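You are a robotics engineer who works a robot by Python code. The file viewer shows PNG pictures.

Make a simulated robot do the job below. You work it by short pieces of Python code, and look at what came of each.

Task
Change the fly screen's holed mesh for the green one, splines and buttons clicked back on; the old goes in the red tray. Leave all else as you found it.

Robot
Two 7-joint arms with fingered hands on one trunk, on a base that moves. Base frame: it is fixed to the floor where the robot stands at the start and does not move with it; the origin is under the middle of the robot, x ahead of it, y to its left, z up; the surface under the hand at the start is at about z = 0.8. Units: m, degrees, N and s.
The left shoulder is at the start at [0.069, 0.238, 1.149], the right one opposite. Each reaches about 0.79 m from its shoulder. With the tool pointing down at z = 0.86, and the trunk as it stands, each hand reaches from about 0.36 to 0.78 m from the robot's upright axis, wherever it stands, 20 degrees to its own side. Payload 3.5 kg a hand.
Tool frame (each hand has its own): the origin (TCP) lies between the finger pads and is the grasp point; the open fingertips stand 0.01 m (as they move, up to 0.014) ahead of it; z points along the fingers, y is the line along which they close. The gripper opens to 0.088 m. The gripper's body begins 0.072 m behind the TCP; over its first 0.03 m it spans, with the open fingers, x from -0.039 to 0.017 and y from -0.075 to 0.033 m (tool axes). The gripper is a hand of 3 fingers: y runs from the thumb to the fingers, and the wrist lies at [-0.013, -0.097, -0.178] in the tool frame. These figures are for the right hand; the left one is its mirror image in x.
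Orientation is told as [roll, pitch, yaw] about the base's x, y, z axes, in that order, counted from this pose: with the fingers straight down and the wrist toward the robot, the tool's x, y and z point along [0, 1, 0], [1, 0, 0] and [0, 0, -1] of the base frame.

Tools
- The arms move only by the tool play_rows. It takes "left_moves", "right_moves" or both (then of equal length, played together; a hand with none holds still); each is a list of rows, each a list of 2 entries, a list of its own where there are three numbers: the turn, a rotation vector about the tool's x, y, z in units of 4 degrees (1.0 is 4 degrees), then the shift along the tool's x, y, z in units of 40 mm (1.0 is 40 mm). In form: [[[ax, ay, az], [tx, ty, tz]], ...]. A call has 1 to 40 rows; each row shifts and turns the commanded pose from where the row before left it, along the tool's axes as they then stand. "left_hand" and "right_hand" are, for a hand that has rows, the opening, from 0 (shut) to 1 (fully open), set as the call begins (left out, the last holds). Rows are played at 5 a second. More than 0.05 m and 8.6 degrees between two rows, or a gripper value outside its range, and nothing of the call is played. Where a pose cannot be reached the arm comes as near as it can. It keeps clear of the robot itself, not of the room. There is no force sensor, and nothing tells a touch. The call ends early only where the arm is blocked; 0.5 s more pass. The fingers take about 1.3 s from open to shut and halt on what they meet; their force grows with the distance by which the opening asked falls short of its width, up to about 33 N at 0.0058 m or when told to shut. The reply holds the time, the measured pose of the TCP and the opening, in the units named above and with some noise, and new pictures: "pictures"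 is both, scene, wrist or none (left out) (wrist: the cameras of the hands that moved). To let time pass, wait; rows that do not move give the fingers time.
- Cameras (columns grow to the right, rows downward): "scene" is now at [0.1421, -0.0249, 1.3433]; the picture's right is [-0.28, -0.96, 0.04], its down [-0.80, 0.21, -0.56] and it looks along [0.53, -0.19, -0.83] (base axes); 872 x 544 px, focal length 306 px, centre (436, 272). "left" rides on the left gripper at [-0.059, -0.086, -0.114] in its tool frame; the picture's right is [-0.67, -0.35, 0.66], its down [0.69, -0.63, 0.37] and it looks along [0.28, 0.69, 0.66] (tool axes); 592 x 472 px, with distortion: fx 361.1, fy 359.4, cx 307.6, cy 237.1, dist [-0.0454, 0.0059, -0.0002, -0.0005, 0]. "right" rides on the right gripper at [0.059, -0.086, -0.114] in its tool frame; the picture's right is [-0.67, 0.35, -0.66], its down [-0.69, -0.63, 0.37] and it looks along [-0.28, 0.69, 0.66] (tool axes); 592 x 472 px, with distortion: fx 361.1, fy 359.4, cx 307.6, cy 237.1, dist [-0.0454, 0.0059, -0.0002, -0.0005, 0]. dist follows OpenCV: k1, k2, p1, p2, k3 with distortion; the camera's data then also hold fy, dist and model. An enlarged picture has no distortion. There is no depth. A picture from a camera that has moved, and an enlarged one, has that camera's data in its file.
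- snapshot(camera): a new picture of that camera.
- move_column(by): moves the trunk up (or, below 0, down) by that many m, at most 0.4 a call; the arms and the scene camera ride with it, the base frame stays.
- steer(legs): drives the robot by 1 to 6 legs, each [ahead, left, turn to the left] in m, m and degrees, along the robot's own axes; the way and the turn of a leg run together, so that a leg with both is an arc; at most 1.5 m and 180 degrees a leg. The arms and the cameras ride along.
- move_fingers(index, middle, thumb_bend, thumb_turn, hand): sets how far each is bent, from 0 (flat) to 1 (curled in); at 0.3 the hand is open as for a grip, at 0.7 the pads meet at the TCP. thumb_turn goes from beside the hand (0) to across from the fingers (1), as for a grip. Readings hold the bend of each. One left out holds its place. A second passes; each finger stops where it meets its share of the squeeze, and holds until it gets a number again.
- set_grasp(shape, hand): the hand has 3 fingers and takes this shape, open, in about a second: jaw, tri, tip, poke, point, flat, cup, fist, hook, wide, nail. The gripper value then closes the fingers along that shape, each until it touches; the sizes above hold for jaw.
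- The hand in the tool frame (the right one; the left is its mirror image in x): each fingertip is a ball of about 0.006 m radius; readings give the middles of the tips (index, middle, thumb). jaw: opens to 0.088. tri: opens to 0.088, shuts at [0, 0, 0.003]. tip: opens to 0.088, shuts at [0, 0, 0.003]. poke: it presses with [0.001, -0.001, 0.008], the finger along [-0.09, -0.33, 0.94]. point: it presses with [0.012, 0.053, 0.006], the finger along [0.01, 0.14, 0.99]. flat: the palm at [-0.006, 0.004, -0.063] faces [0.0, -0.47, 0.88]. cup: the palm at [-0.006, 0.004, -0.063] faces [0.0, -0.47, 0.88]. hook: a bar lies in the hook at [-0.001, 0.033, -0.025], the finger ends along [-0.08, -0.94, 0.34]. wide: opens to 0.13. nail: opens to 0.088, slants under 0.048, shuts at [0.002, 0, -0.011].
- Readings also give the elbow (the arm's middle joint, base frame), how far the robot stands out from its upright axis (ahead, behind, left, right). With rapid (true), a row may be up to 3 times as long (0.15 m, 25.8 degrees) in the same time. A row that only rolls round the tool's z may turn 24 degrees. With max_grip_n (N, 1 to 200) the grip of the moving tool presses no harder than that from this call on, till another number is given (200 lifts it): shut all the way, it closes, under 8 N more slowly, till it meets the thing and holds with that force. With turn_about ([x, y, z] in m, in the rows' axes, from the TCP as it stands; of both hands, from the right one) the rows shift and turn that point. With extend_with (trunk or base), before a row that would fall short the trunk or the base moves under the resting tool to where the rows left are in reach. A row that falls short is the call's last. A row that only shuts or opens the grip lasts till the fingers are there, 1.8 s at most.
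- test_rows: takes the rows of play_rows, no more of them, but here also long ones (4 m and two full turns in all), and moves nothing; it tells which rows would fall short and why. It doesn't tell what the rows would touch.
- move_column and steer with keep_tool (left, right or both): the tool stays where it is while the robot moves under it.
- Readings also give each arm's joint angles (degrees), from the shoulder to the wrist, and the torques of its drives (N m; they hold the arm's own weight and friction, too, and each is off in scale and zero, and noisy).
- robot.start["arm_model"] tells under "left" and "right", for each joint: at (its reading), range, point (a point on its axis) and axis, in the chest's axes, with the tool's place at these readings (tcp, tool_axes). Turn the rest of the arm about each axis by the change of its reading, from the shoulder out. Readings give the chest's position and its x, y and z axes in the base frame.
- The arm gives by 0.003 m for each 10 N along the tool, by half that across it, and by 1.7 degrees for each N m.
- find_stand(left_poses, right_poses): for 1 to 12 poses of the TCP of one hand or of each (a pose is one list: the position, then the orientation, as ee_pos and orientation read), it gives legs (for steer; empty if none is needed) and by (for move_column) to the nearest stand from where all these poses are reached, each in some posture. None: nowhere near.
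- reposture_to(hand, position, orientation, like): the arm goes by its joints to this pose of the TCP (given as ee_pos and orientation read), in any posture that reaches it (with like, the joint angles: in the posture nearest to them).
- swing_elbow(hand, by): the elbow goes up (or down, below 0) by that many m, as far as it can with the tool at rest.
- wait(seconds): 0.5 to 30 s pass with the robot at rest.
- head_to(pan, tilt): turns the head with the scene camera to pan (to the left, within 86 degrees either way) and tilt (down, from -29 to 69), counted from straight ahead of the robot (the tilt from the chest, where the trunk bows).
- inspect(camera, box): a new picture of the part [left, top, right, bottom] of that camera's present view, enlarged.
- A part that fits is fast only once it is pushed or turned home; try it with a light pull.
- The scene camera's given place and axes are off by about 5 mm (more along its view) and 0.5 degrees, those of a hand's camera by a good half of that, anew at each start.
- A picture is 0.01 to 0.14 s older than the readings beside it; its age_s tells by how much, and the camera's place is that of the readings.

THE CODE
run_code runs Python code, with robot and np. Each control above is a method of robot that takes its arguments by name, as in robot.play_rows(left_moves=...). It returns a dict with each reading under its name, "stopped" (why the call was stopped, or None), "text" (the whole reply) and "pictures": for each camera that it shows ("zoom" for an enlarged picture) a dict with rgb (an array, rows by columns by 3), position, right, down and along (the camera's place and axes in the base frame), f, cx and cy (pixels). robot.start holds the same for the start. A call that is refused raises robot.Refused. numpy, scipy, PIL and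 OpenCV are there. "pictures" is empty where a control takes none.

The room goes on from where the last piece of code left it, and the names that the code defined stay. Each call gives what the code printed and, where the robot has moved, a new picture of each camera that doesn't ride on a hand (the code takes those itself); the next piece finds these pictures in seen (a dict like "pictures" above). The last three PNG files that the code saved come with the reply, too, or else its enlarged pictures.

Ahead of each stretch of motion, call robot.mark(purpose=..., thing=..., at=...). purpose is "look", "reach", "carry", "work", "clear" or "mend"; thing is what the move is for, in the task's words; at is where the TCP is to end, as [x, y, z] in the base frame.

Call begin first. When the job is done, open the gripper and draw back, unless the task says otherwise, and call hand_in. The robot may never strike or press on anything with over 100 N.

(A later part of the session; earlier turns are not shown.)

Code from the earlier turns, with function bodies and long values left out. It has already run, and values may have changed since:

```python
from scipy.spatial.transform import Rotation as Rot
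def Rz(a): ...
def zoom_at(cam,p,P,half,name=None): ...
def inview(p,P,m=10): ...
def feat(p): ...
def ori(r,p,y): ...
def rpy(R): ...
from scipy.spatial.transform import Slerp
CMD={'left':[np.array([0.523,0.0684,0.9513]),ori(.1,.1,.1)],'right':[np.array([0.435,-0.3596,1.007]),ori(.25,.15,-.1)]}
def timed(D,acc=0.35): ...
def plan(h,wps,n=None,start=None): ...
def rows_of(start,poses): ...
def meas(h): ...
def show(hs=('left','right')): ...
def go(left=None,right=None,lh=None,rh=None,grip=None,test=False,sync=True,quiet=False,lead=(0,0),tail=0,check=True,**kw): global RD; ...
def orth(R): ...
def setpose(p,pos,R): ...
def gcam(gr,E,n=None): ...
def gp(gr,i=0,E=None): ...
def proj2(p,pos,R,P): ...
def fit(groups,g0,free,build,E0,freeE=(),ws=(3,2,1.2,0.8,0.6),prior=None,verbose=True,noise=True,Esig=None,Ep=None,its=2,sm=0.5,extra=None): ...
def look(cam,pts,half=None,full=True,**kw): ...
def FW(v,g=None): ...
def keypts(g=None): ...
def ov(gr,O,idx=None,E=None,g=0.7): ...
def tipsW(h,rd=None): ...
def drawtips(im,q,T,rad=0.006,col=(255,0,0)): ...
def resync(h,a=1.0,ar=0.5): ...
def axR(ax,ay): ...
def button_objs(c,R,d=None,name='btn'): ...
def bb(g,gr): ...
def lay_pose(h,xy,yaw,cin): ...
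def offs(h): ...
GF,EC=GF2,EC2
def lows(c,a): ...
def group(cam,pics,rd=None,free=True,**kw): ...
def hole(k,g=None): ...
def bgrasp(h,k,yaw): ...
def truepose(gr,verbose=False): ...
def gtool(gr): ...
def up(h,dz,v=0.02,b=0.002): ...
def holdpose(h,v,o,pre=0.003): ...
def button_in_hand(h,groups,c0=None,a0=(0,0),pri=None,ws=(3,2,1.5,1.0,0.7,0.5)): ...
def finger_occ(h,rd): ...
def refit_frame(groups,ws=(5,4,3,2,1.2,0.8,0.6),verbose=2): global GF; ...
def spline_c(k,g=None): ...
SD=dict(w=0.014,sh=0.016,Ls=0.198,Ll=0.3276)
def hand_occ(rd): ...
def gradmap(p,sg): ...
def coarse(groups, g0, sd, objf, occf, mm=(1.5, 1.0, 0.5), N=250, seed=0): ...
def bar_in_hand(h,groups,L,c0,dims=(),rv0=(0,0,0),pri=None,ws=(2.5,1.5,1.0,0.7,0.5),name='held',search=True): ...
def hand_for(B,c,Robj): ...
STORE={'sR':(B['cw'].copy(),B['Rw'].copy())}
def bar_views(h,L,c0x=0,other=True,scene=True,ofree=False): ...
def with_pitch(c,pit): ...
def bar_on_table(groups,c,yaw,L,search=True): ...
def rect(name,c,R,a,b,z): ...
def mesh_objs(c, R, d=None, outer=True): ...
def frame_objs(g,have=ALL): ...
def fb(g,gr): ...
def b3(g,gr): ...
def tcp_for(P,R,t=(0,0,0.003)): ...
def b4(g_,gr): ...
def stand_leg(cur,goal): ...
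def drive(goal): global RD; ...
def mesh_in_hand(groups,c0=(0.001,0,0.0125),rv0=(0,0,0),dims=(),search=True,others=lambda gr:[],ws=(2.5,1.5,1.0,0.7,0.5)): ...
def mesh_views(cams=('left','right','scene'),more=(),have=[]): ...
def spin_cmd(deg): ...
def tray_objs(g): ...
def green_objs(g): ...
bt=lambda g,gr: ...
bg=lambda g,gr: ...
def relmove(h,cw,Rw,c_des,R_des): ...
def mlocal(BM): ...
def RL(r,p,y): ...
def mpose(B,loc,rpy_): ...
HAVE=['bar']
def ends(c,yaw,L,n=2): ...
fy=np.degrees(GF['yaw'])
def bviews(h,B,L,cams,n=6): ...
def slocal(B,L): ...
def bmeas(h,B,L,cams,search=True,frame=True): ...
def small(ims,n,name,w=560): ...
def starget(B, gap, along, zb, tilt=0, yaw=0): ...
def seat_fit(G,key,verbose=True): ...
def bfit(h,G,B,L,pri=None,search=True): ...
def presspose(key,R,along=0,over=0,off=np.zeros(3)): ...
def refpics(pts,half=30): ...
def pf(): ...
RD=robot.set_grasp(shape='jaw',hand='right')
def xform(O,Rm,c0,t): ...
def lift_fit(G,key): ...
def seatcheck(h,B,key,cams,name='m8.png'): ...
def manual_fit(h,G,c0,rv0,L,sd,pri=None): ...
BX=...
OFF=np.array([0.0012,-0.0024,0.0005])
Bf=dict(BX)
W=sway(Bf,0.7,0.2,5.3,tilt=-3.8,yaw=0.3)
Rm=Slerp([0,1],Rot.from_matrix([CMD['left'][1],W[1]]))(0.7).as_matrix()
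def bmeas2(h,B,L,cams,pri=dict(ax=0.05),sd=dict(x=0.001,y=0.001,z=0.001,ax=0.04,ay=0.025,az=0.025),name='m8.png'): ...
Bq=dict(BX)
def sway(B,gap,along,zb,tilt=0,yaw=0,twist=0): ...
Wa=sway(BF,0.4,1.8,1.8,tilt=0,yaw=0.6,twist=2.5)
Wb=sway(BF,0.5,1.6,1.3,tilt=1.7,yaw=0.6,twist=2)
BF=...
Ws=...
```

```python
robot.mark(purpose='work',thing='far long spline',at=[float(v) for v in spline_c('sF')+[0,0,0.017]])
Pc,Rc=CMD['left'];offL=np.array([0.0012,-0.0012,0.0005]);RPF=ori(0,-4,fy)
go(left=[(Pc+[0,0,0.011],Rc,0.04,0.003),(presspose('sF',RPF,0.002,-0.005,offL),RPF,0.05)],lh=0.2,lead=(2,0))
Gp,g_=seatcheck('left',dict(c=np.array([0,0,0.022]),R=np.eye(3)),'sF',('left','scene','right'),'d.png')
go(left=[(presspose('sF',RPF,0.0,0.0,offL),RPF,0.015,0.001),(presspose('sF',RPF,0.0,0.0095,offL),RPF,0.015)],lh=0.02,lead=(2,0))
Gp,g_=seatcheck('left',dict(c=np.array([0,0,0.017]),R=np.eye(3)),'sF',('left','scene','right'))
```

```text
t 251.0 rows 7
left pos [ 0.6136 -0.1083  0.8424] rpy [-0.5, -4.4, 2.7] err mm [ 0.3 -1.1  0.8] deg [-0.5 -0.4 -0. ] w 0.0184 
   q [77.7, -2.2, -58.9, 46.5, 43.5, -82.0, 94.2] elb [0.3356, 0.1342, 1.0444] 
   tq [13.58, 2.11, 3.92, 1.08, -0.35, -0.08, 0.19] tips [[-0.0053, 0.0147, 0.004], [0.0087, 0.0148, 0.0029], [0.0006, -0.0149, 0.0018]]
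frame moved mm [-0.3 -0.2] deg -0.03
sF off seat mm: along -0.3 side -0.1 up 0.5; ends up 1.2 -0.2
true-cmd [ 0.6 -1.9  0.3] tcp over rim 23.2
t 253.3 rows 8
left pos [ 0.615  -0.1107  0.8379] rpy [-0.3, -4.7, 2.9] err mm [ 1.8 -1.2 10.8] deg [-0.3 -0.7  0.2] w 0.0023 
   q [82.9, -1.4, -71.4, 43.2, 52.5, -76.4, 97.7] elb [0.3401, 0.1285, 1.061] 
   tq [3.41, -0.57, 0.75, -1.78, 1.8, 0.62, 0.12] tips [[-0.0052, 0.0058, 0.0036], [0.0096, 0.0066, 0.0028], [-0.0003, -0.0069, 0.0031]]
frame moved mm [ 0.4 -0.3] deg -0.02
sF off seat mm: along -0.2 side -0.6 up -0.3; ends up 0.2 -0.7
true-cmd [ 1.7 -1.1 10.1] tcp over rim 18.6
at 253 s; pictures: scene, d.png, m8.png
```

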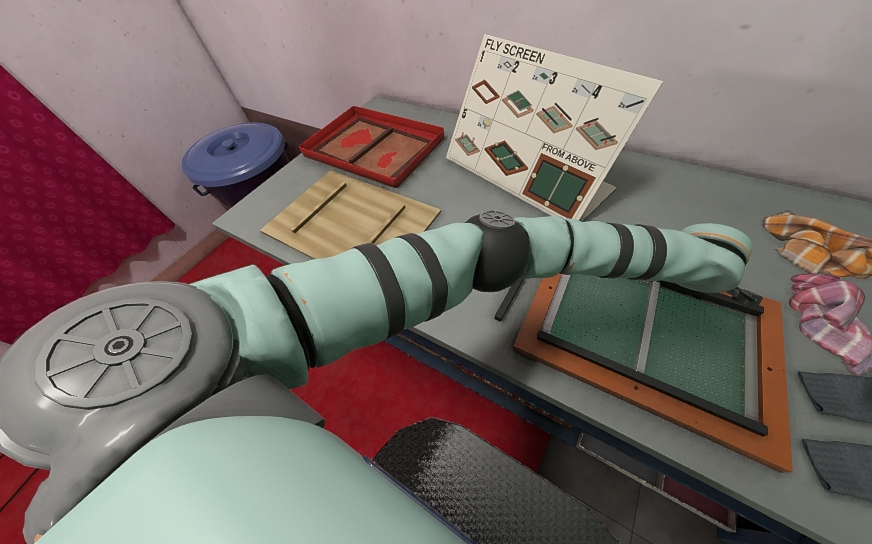

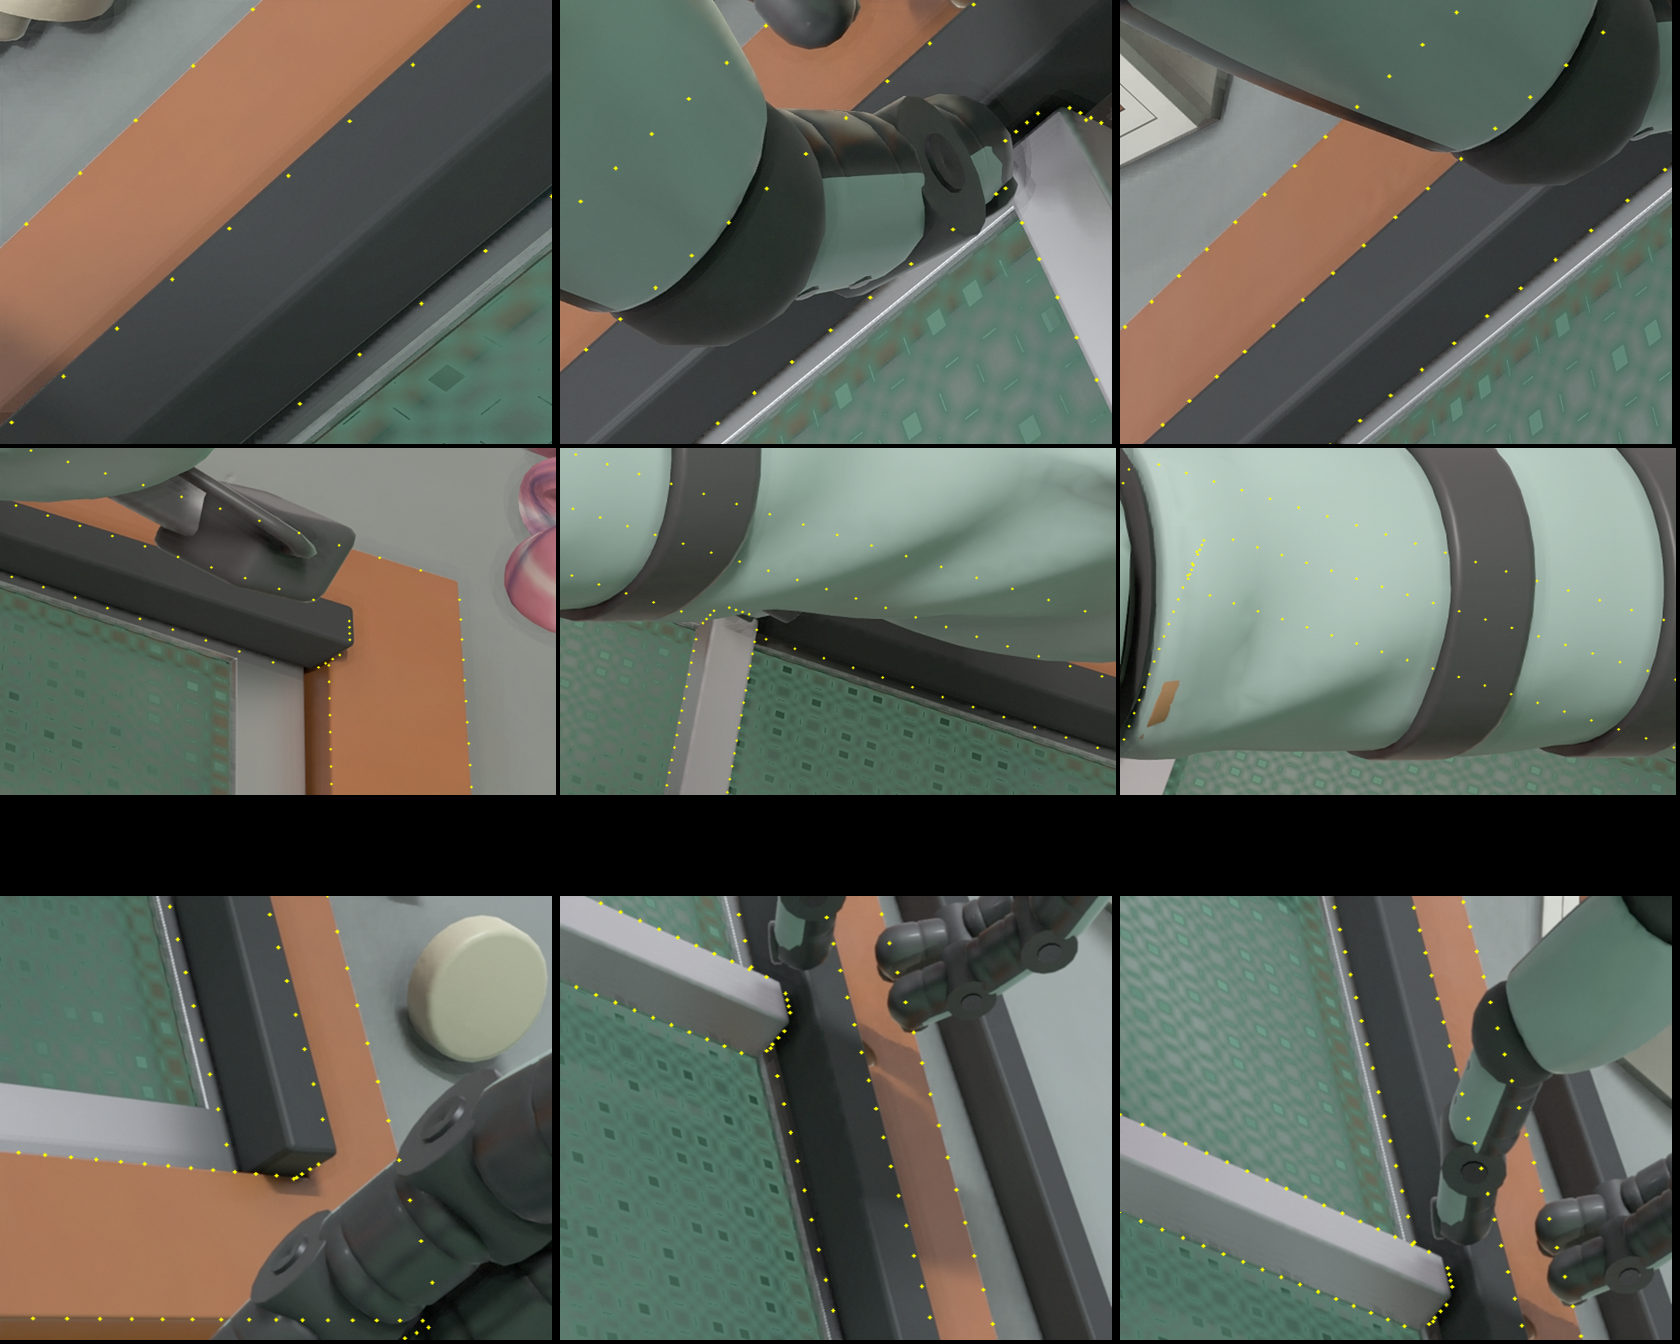

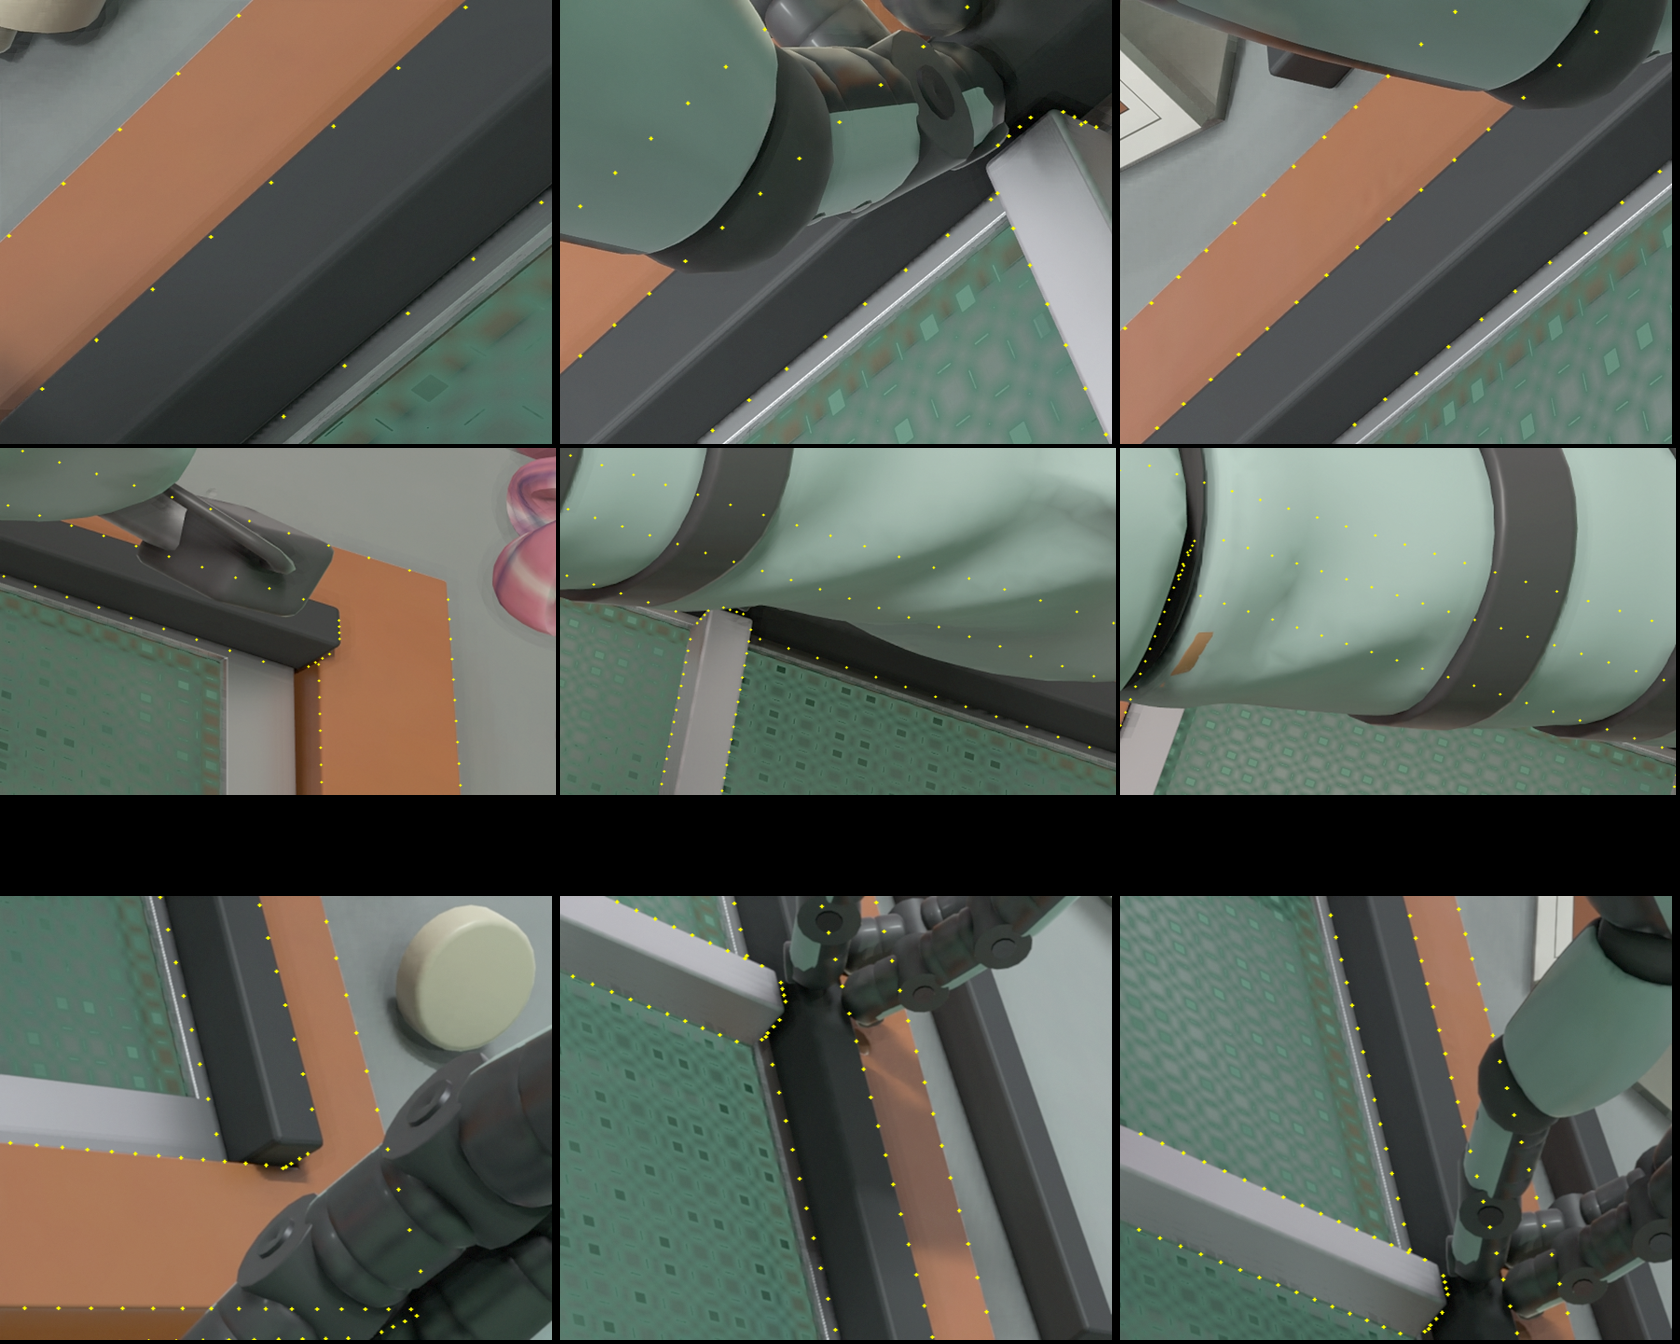

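```python
def pullcheck(h,key,R,along,off,cams,dz=0.002,pull=0.0055,other=None):
    lng=key in('sN','sF');d=Rz(GF['yaw'])@([0,1,0] if lng else [1,0,0]);k=h[0]+'h'
    Pg=spline_c(key)+d*along+[0,0,0.008+dz]-off;Pc,Rc=CMD[h]
    robot.mark(purpose='work',thing={'sF':'far long spline','sN':'near long spline','sL':'left short spline','sR':'right short spline'}[key],at=[float(v) for v in Pg])
    go(**{h:[(Pc+[0,0,0.0125],Rc,0.05)]},quiet=True)
    go(**{h:[(Pg+[0,0,0.0105],R,0.04,0.002),(Pg,R,0.03)],k:0.24},lead=(1,1),quiet=True)
    t=RD[h+'_fingertips'];assert t[0][1]>0.012 and t[2][1]<-0.012,t
    go(**{h:[(Pg+[0,0,pull],R,0.012)],k:0.09},lead=(4,4))
    G=bviews(h,dict(c=np.array([-along if lng else 0,0,0.01]),R=np.eye(3)),SD['Ll'] if lng else SD['Ls'],cams);g,O=lift_fit(G,key);ims=[]
    for gr in G: o=ov(gr,O);ims+=[o[i] for i in (1,min(3,len(o)-1),min(5,len(o)-1))]
    small(ims,3,'m8.png');return Pg
PgF=pullcheck('left','sF',ori(0,-7,fy),0.018,offL,('left','scene','right'),dz=0.001)
```

```text
t 258.5 rows 7
left pos [ 0.6136 -0.0925  0.8331] rpy [-0.5, -6.9, 2.9] err mm [ 0.7 -0.7 -1. ] deg [-0.5  0.1  0.1] w 0.0076 
   q [79.8, 4.0, -71.9, 53.5, 49.0, -79.9, 103.0] elb [0.3481, 0.1594, 1.0494] 
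   tq [16.73, 2.69, 5.64, -0.26, -0.83, -0.18, 0.25] tips [[-0.0055, 0.0112, 0.0041], [0.0089, 0.011, 0.0042], [0.0003, -0.0122, 0.0031]]
sF frame up at the part 3.7 mm, at the opposite side 0.5; part over its seat 0.1 mm shift [0.6 0.5]
at 258 s; pictures: scene, m8.png
```

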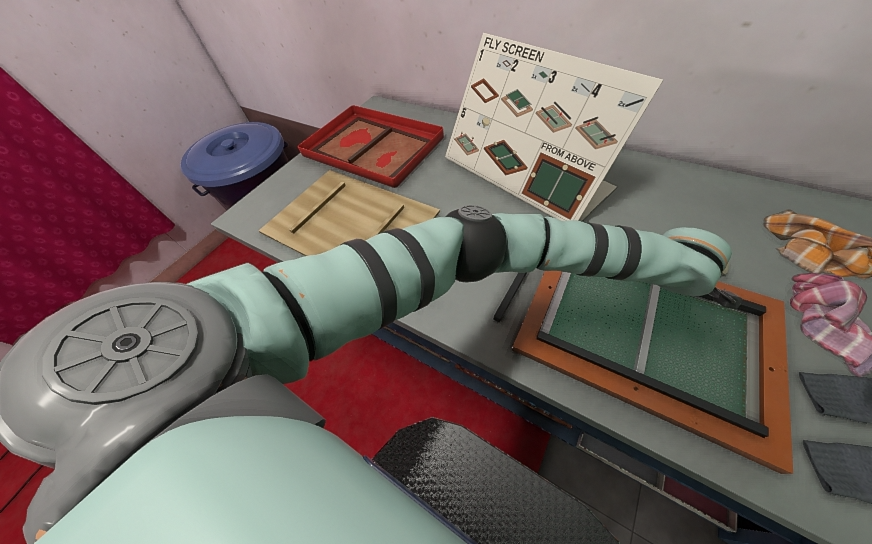

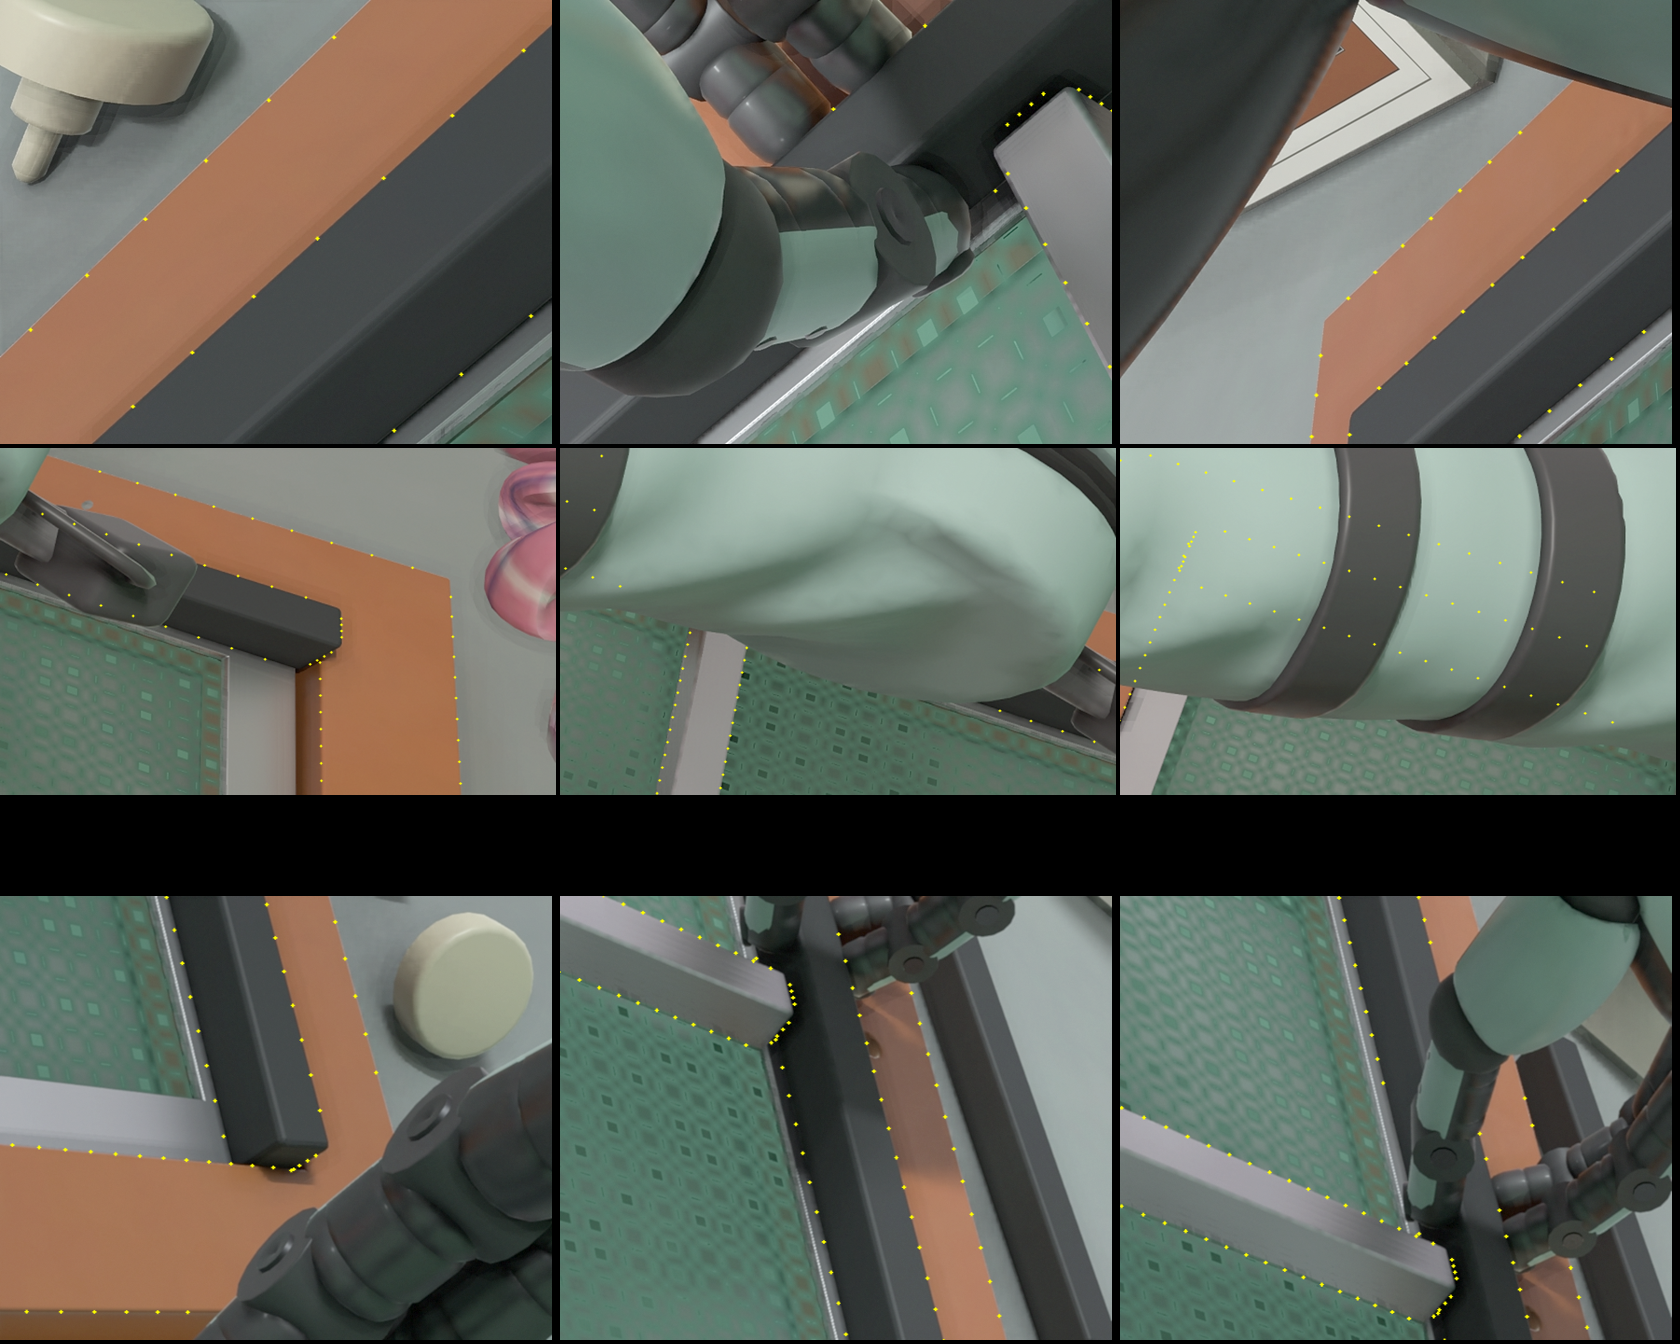

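```python
HAVE.append('sF')
go(left=[(PgF+[0,0,0.0005],CMD['left'][1],0.014)],quiet=True)
cL=STORE['sL'][0].copy();cR=STORE['sR'][0].copy();cR[2]=cL[2];yL=-89.0;yR=7.1
RLs=ori(0,3,yL);RRs=ori(0,0,yR)
robot.mark(purpose='reach',thing='short splines',at=[float(v) for v in cL+[0,0,0.009]])
go(left=[(PgF+[0,0,0.045],CMD['left'][1],0.08,0.02),(cL+[0,-0.01,0.06],RLs,0.16,0.02),(cL+[0,0,0.028],RLs,0.06)],
   right=[(cR+[-0.01,-0.02,0.075],RRs,0.16,0.03),(cR+[0,0,0.028],RRs,0.06)],lh=0.24,lead=(2,5),sync=False)
fc=[FW([sx*0.135,sy*0.185,0]) for sx in(1,-1) for sy in(1,-1)]
Gs=look('scene',ends(cL,yL,0.19,2)+ends(cR,yR,0.19,2)+fc,half=45,have=HAVE[:])
Gr=look('right',ends(cR,yR,0.19,4)+ends(cL,yL,0.19,2)+fc,half=70,have=HAVE[:])
Gl=look('left',ends(cL,yL,0.19,4)+ends(cR,yR,0.19,2)+fc,half=70,have=HAVE[:])
refit_frame([Gs,Gr,Gl],ws=(3,2,1.2,0.8,0.6))
cL,yL,OL=bar_on_table([Gs,Gr,Gl],cL,yL,SD['Ls']);cR,yR,OR=bar_on_table([Gs,Gr,Gl],cR,yR,SD['Ls'])
for h,gr,c_,y_ in(('right',Gr,cR,yR),('left',Gl,cL,yL)):
    p,R=gtool(gr);print(h,'true-cmd',np.round((p-CMD[h][0])*1000,1),np.round(np.degrees(Rot.from_matrix(R@CMD[h][1].T).as_rotvec()),2),'spline',c_,y_,'in level axes',ori(0,0,y_).T@(c_-p))
O_=OL+OR+fb(GF,Gr)
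small(ov(Gr,O_)[:3]+ov(Gl,O_)[:3]+ov(Gs,O_)[1:4],3,'m8.png')
```

```text
t 266.1 rows 23
left pos [0.4923 0.1181 0.8354] rpy [0.1, 2.3, -88.8] err mm [ 0.8 -0.9  0.1] deg [-0.7 -0.1  0.2] w 0.0201 
   q [66.1, 52.7, -67.9, 92.6, 116.0, -61.6, -29.3] elb [0.305, 0.4152, 1.0733] 
   tq [12.6, 5.02, 6.32, -0.41, 0.21, 0.24, 0.18] tips [[-0.006, 0.0168, 0.0031], [0.0082, 0.0159, 0.0033], [-0.0003, -0.0171, 0.0028]]
right pos [ 0.6951 -0.0722  0.8378] rpy [-0.2, -0.1, 7.1] err mm [1.4 1.1 2.5] deg [-0.2 -0.1 -0. ] w 0.0209 
   q [70.7, 18.8, -46.9, 49.2, 53.7, -67.1, 53.3] elb [0.35, -0.244, 1.0337] 
   tq [14.77, 4.64, 4.84, 2.17, 0.08, 0.0, 0.03] tips [[0.0049, 0.016, 0.0029], [-0.0091, 0.0167, 0.0029], [-0.0005, -0.0166, 0.0027]]
n [878, 34, 532] med|e| [0.18, 0.12, 0.16]
cx=0.5090(0.0004) cy=-0.1169(0.0005) yaw=0.0472(0.0011)
scene [-0.05  0.09  0.04] [0.01 0.06 0.01]
right [0.22 0.01 0.19] [-0.01 -0.    0.03]
left [-0.12 -0.18 -1.12] [-0.03  0.03 -0.03]
frame moved mm [ 0.5 -0.8] deg -0.06
n [1058, 34, 670] med|e| [0.21, 0.12, 0.12]
x=0.4930(0.0001) y=0.1193(0.0001) yaw=-1.5794(0.0008)
n [1152, 269, 494] med|e| [0.2, 0.07, 0.14]
x=0.6935(0.0001) y=-0.0729(0.0001) yaw=0.1240(0.0014)
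right true-cmd [0.6 0.7 2.3] [-0.2  -0.13  0.03] spline [ 0.6935 -0.0729  0.8073] 7.1034983647432925 in level axes [-0.0002 -0.0009  0.0303]
left true-cmd [ 0.3 -0.8 -1.1] [-0.73 -0.1   0.25] spline [0.493  0.1193 0.8073] -90.49447177962126 in level axes [ 0.0012 -0.0012  0.0269]
at 266 s; pictures: scene, m8.png
```

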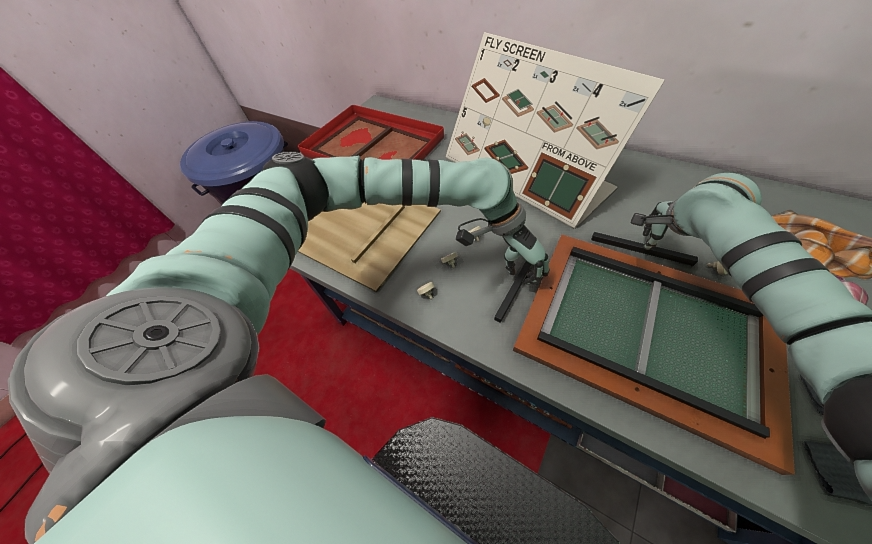

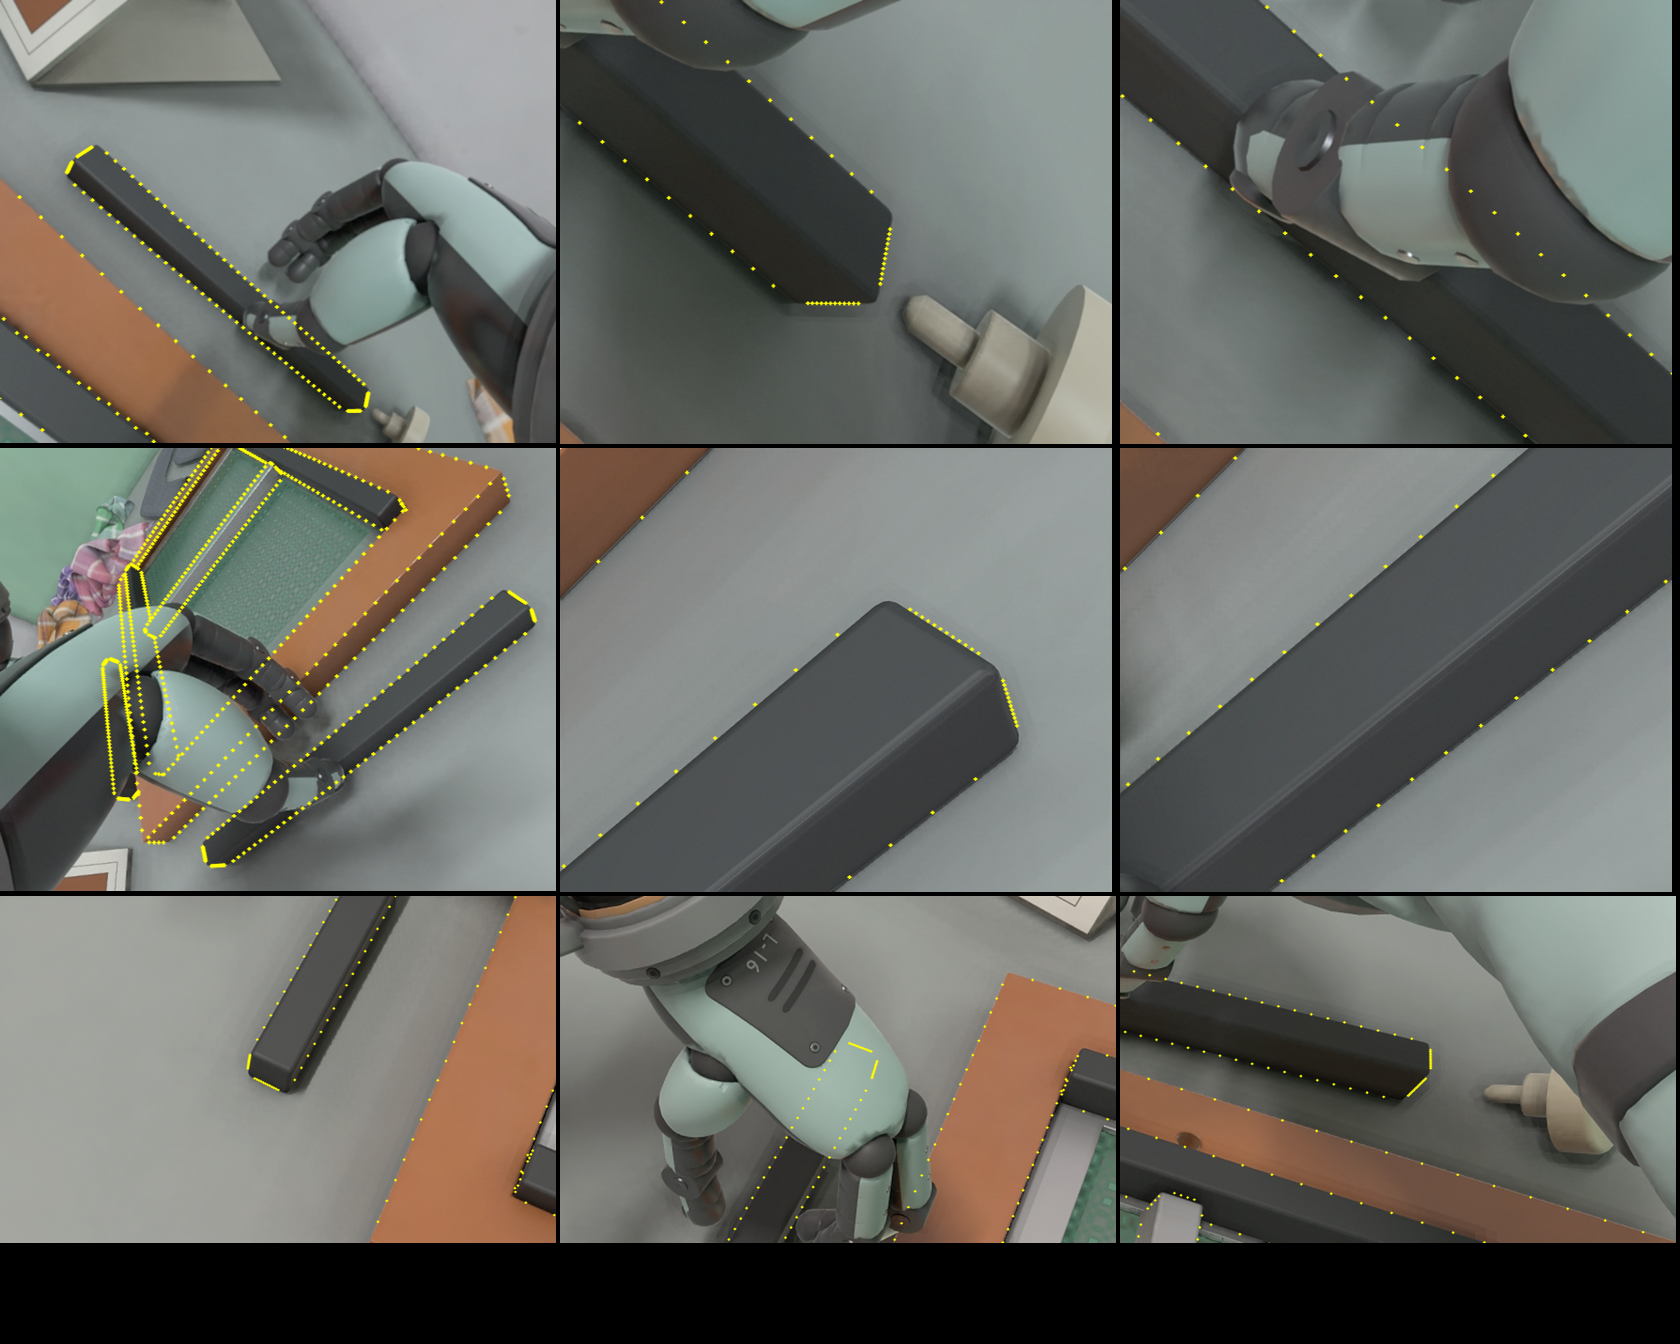

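```python
fy=np.degrees(GF['yaw'])
PL_=gtool(Gl)[0];PR_=gtool(Gr)[0];oL=PL_-CMD['left'][0];oR=PR_-CMD['right'][0]
RLs=ori(0,3,yL-0.2);RRs=ori(0,2,yR)
tL=cL+[0,0,0.0085]-ori(0,0,yL)[:,0]*0.001+ori(0,0,yL)[:,1]*0.0006;tR=cR+[0,0,0.0085]+ori(0,0,yR)[:,0]*0.001+ori(0,0,yR)[:,1]*0.0005
go(left=[(tL-oL,RLs,0.035)],right=[(tR-oR,RRs,0.035)])
BL0=dict(c=RLs.T@(cL-tL)+[0,0,0.001],R=RLs.T@ori(0,0,yL));BR0=dict(c=RRs.T@(cR-tR)+[0,0,0.001],R=RRs.T@ori(0,0,yR))
for B_ in(BL0,BR0): B_['rv']=Rot.from_matrix(B_['R']).as_rotvec()
Ty=Rz(GF['yaw'])@Rot.from_euler('y',-3,degrees=True).as_matrix()@Rz(-GF['yaw'])
HL=hand_for(BL0,spline_c('sL')+[0.002,-0.002,0.032],Ty@ori(0,0,fy-90));HR=hand_for(BR0,spline_c('sR')+[0.002,0.002,0.032],Ty@ori(0,0,fy+90))
robot.mark(purpose='carry',thing='short splines',at=[float(v) for v in HL[0]-[0,0,0.032]])
go(left=[(tL-oL+[0,0,0.048],RLs,0.07,0.015),(HL[0]+[0,0,0.006],HL[1],0.07,0.005),(*HL,0.04)],
   right=[(tR-oR+[0,0,0.06],RRs,0.09,0.02),(HR[0]+[0,0,0.014],HR[1],0.15,0.01),(*HR,0.05)],lh=0.09,rh=0.09,lead=(5,5),sync=False)
def both_views(Bs,L):
    pts={}
    for h,B in Bs.items():
        p,R=meas(h);c=p+R@B['c'];a=(R@B['R'])[:,0];pts[h]=[c+a*s*L/2 for s in(-1,1,-0.45,0.45)]
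    allp=[q for v in pts.values() for q in v];G={}
    for cam in('left','right','scene'):
        P=(pts.get(cam,[])+[q for h,v in pts.items() if h!=cam for q in v[:2]]) if cam!='scene' else [q for v in pts.values() for q in v[:2]]
        G[cam]=look(cam,P+[FW([0.1,0,0]),FW([-0.11,0,0])],half=35 if cam=='scene' else 55,have=HAVE[:])
    return G
def both_meas(Bs,L,search=True,name='m8.png'):
    G=both_views(Bs,L);refit_frame(list(G.values()),ws=(2,1.2,0.8,0.6),verbose=False);out={};O=[]
    for h,B in Bs.items():
        o='left' if h=='right' else 'right';GG=[G[h],G['scene'],G[o]];print(h)
        out[h]=manual_fit(h,GG,B['c'],B['rv'],L,dict(x=0.001,y=0.0007,z=0.001,ax=0.02,ay=0.025,az=0.025),pri=dict(ax=0.03)) if search else bfit(h,GG,B,L,pri=dict(ax=0.03),search=False)
        O+=[x for x in out[h]['O'] if x['n']=='held']
    O+=fb(GF,G['scene']);small(ov(G['left'],O)[0:3]+ov(G['right'],O)[0:3]+ov(G['scene'],O)[1:4],3,name);return out
BS=both_meas(dict(left=BL0,right=BR0),SD['Ls'])
```

```text
t 267.2 rows 4
left pos [0.4922 0.1168 0.8153] rpy [0.3, 2.4, -90.6] err mm [ 0.5 -2.8 -1.6] deg [-0.6 -0.3  0.1] w 0.0201 
   q [64.5, 50.8, -67.9, 90.0, 115.8, -61.7, -33.0] elb [0.3094, 0.4088, 1.0591] 
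   tq [12.87, 5.78, 6.16, -0.37, 0.09, 0.21, 0.23] tips [[-0.006, 0.0168, 0.0031], [0.0082, 0.0159, 0.0033], [-0.0003, -0.0171, 0.0028]]
right pos [ 0.6928 -0.0726  0.8147] rpy [-0.3, 2.1, 7.2] err mm [-0.4 -0.1  1.2] deg [-0.3  0.1  0.1] w 0.0209 
   q [71.1, 16.3, -47.1, 43.0, 54.4, -64.4, 49.8] elb [0.3502, -0.2316, 1.0327] 
   tq [14.99, 3.85, 4.36, 2.34, -0.04, 0.01, -0.06] tips [[0.0049, 0.016, 0.0029], [-0.0091, 0.0167, 0.0029], [-0.0005, -0.0166, 0.0027]]
t 274.1 rows 26
left pos [0.5021 0.035  0.8602] rpy [3.1, 2.5, -86.9] err mm [-0.1 -2.  -1.3] deg [-0.5 -0.1  0.4] w 0.0098 
   q [74.3, 43.5, -71.4, 91.2, 107.4, -58.9, -15.9] elb [0.3445, 0.3619, 1.09] 
   tq [13.42, 4.85, 6.91, -0.98, 0.14, 0.23, 0.2] tips [[-0.0061, 0.011, 0.0028], [0.0105, 0.0108, 0.0024], [0.0005, -0.0098, 0.0016]]
right pos [ 0.5173 -0.2711  0.8641] rpy [-3.0, 2.0, 92.6] err mm [0.4 0.  2.6] deg [-0.  0.  0.] w 0.011 
   q [45.7, 54.4, -28.5, 81.8, 125.3, -98.7, -41.6] elb [0.2467, -0.4452, 1.0238] 
   tq [11.49, 8.43, 5.93, 1.78, 0.41, 0.18, 0.02] tips [[0.0031, 0.0111, 0.0029], [-0.0086, 0.0104, 0.0026], [0.0005, -0.0107, 0.0016]]
frame moved mm [0.  0.6] deg 0.02
left
n [548, 792, 602] med|e| [0.12, 0.18, 0.2]
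x=0.0013(0.0001) y=0.0005(0.0001) z=0.0079(0.0001) ax=-0.0611(0.0117) ay=-0.0285(0.0011) az=0.0113(0.0010)
centre [0.5043 0.0359 0.8523] long axis [0.9989 0.0405 0.0251] up [-0.0258  0.0171  0.9995] true-cmd [ 0.4 -1.  -1.4]
in hand [1.3 0.5 7.9] [-3.5 -1.6  0.6]
centre mm [  2.4 152.3  33.7] tilt(+end up) 1.44 yaw(+end out) -0.4 twist(bottom out) -1.0
  end -1 side gap 4.7 end gap 3.3 bottom z 23.2
  end 0 side gap 5.4 end gap - bottom z 25.7
  end 1 side gap 6.0 end gap -1.9 bottom z 28.2
right
n [650, 842, 511] med|e| [0.15, 0.18, 0.12]
x=-0.0005(0.0001) y=0.0008(0.0001) z=0.0078(0.0001) ax=-0.0359(0.0122) ay=-0.0180(0.0011) az=0.0660(0.0009)
centre [ 0.5183 -0.2713  0.8561] long axis [-0.9974  0.0183 -0.0698] up [-0.0699 -0.0043  0.9975] true-cmd [ 0.5 -0.7  2.3]
in hand [-0.5  0.8  7.8] [-2.1 -1.   3.8]
centre mm [   1.9 -155.2   37.5] tilt(+end up) 4.0 yaw(+end out) 3.76 twist(bottom out) -0.1
  end -1 side gap 8.8 end gap 3.5 bottom z 22.6
  end 0 side gap 2.3 end gap - bottom z 29.5
  end 1 side gap -4.2 end gap -1.3 bottom z 36.4
at 274 s; pictures: scene, m8.png
```

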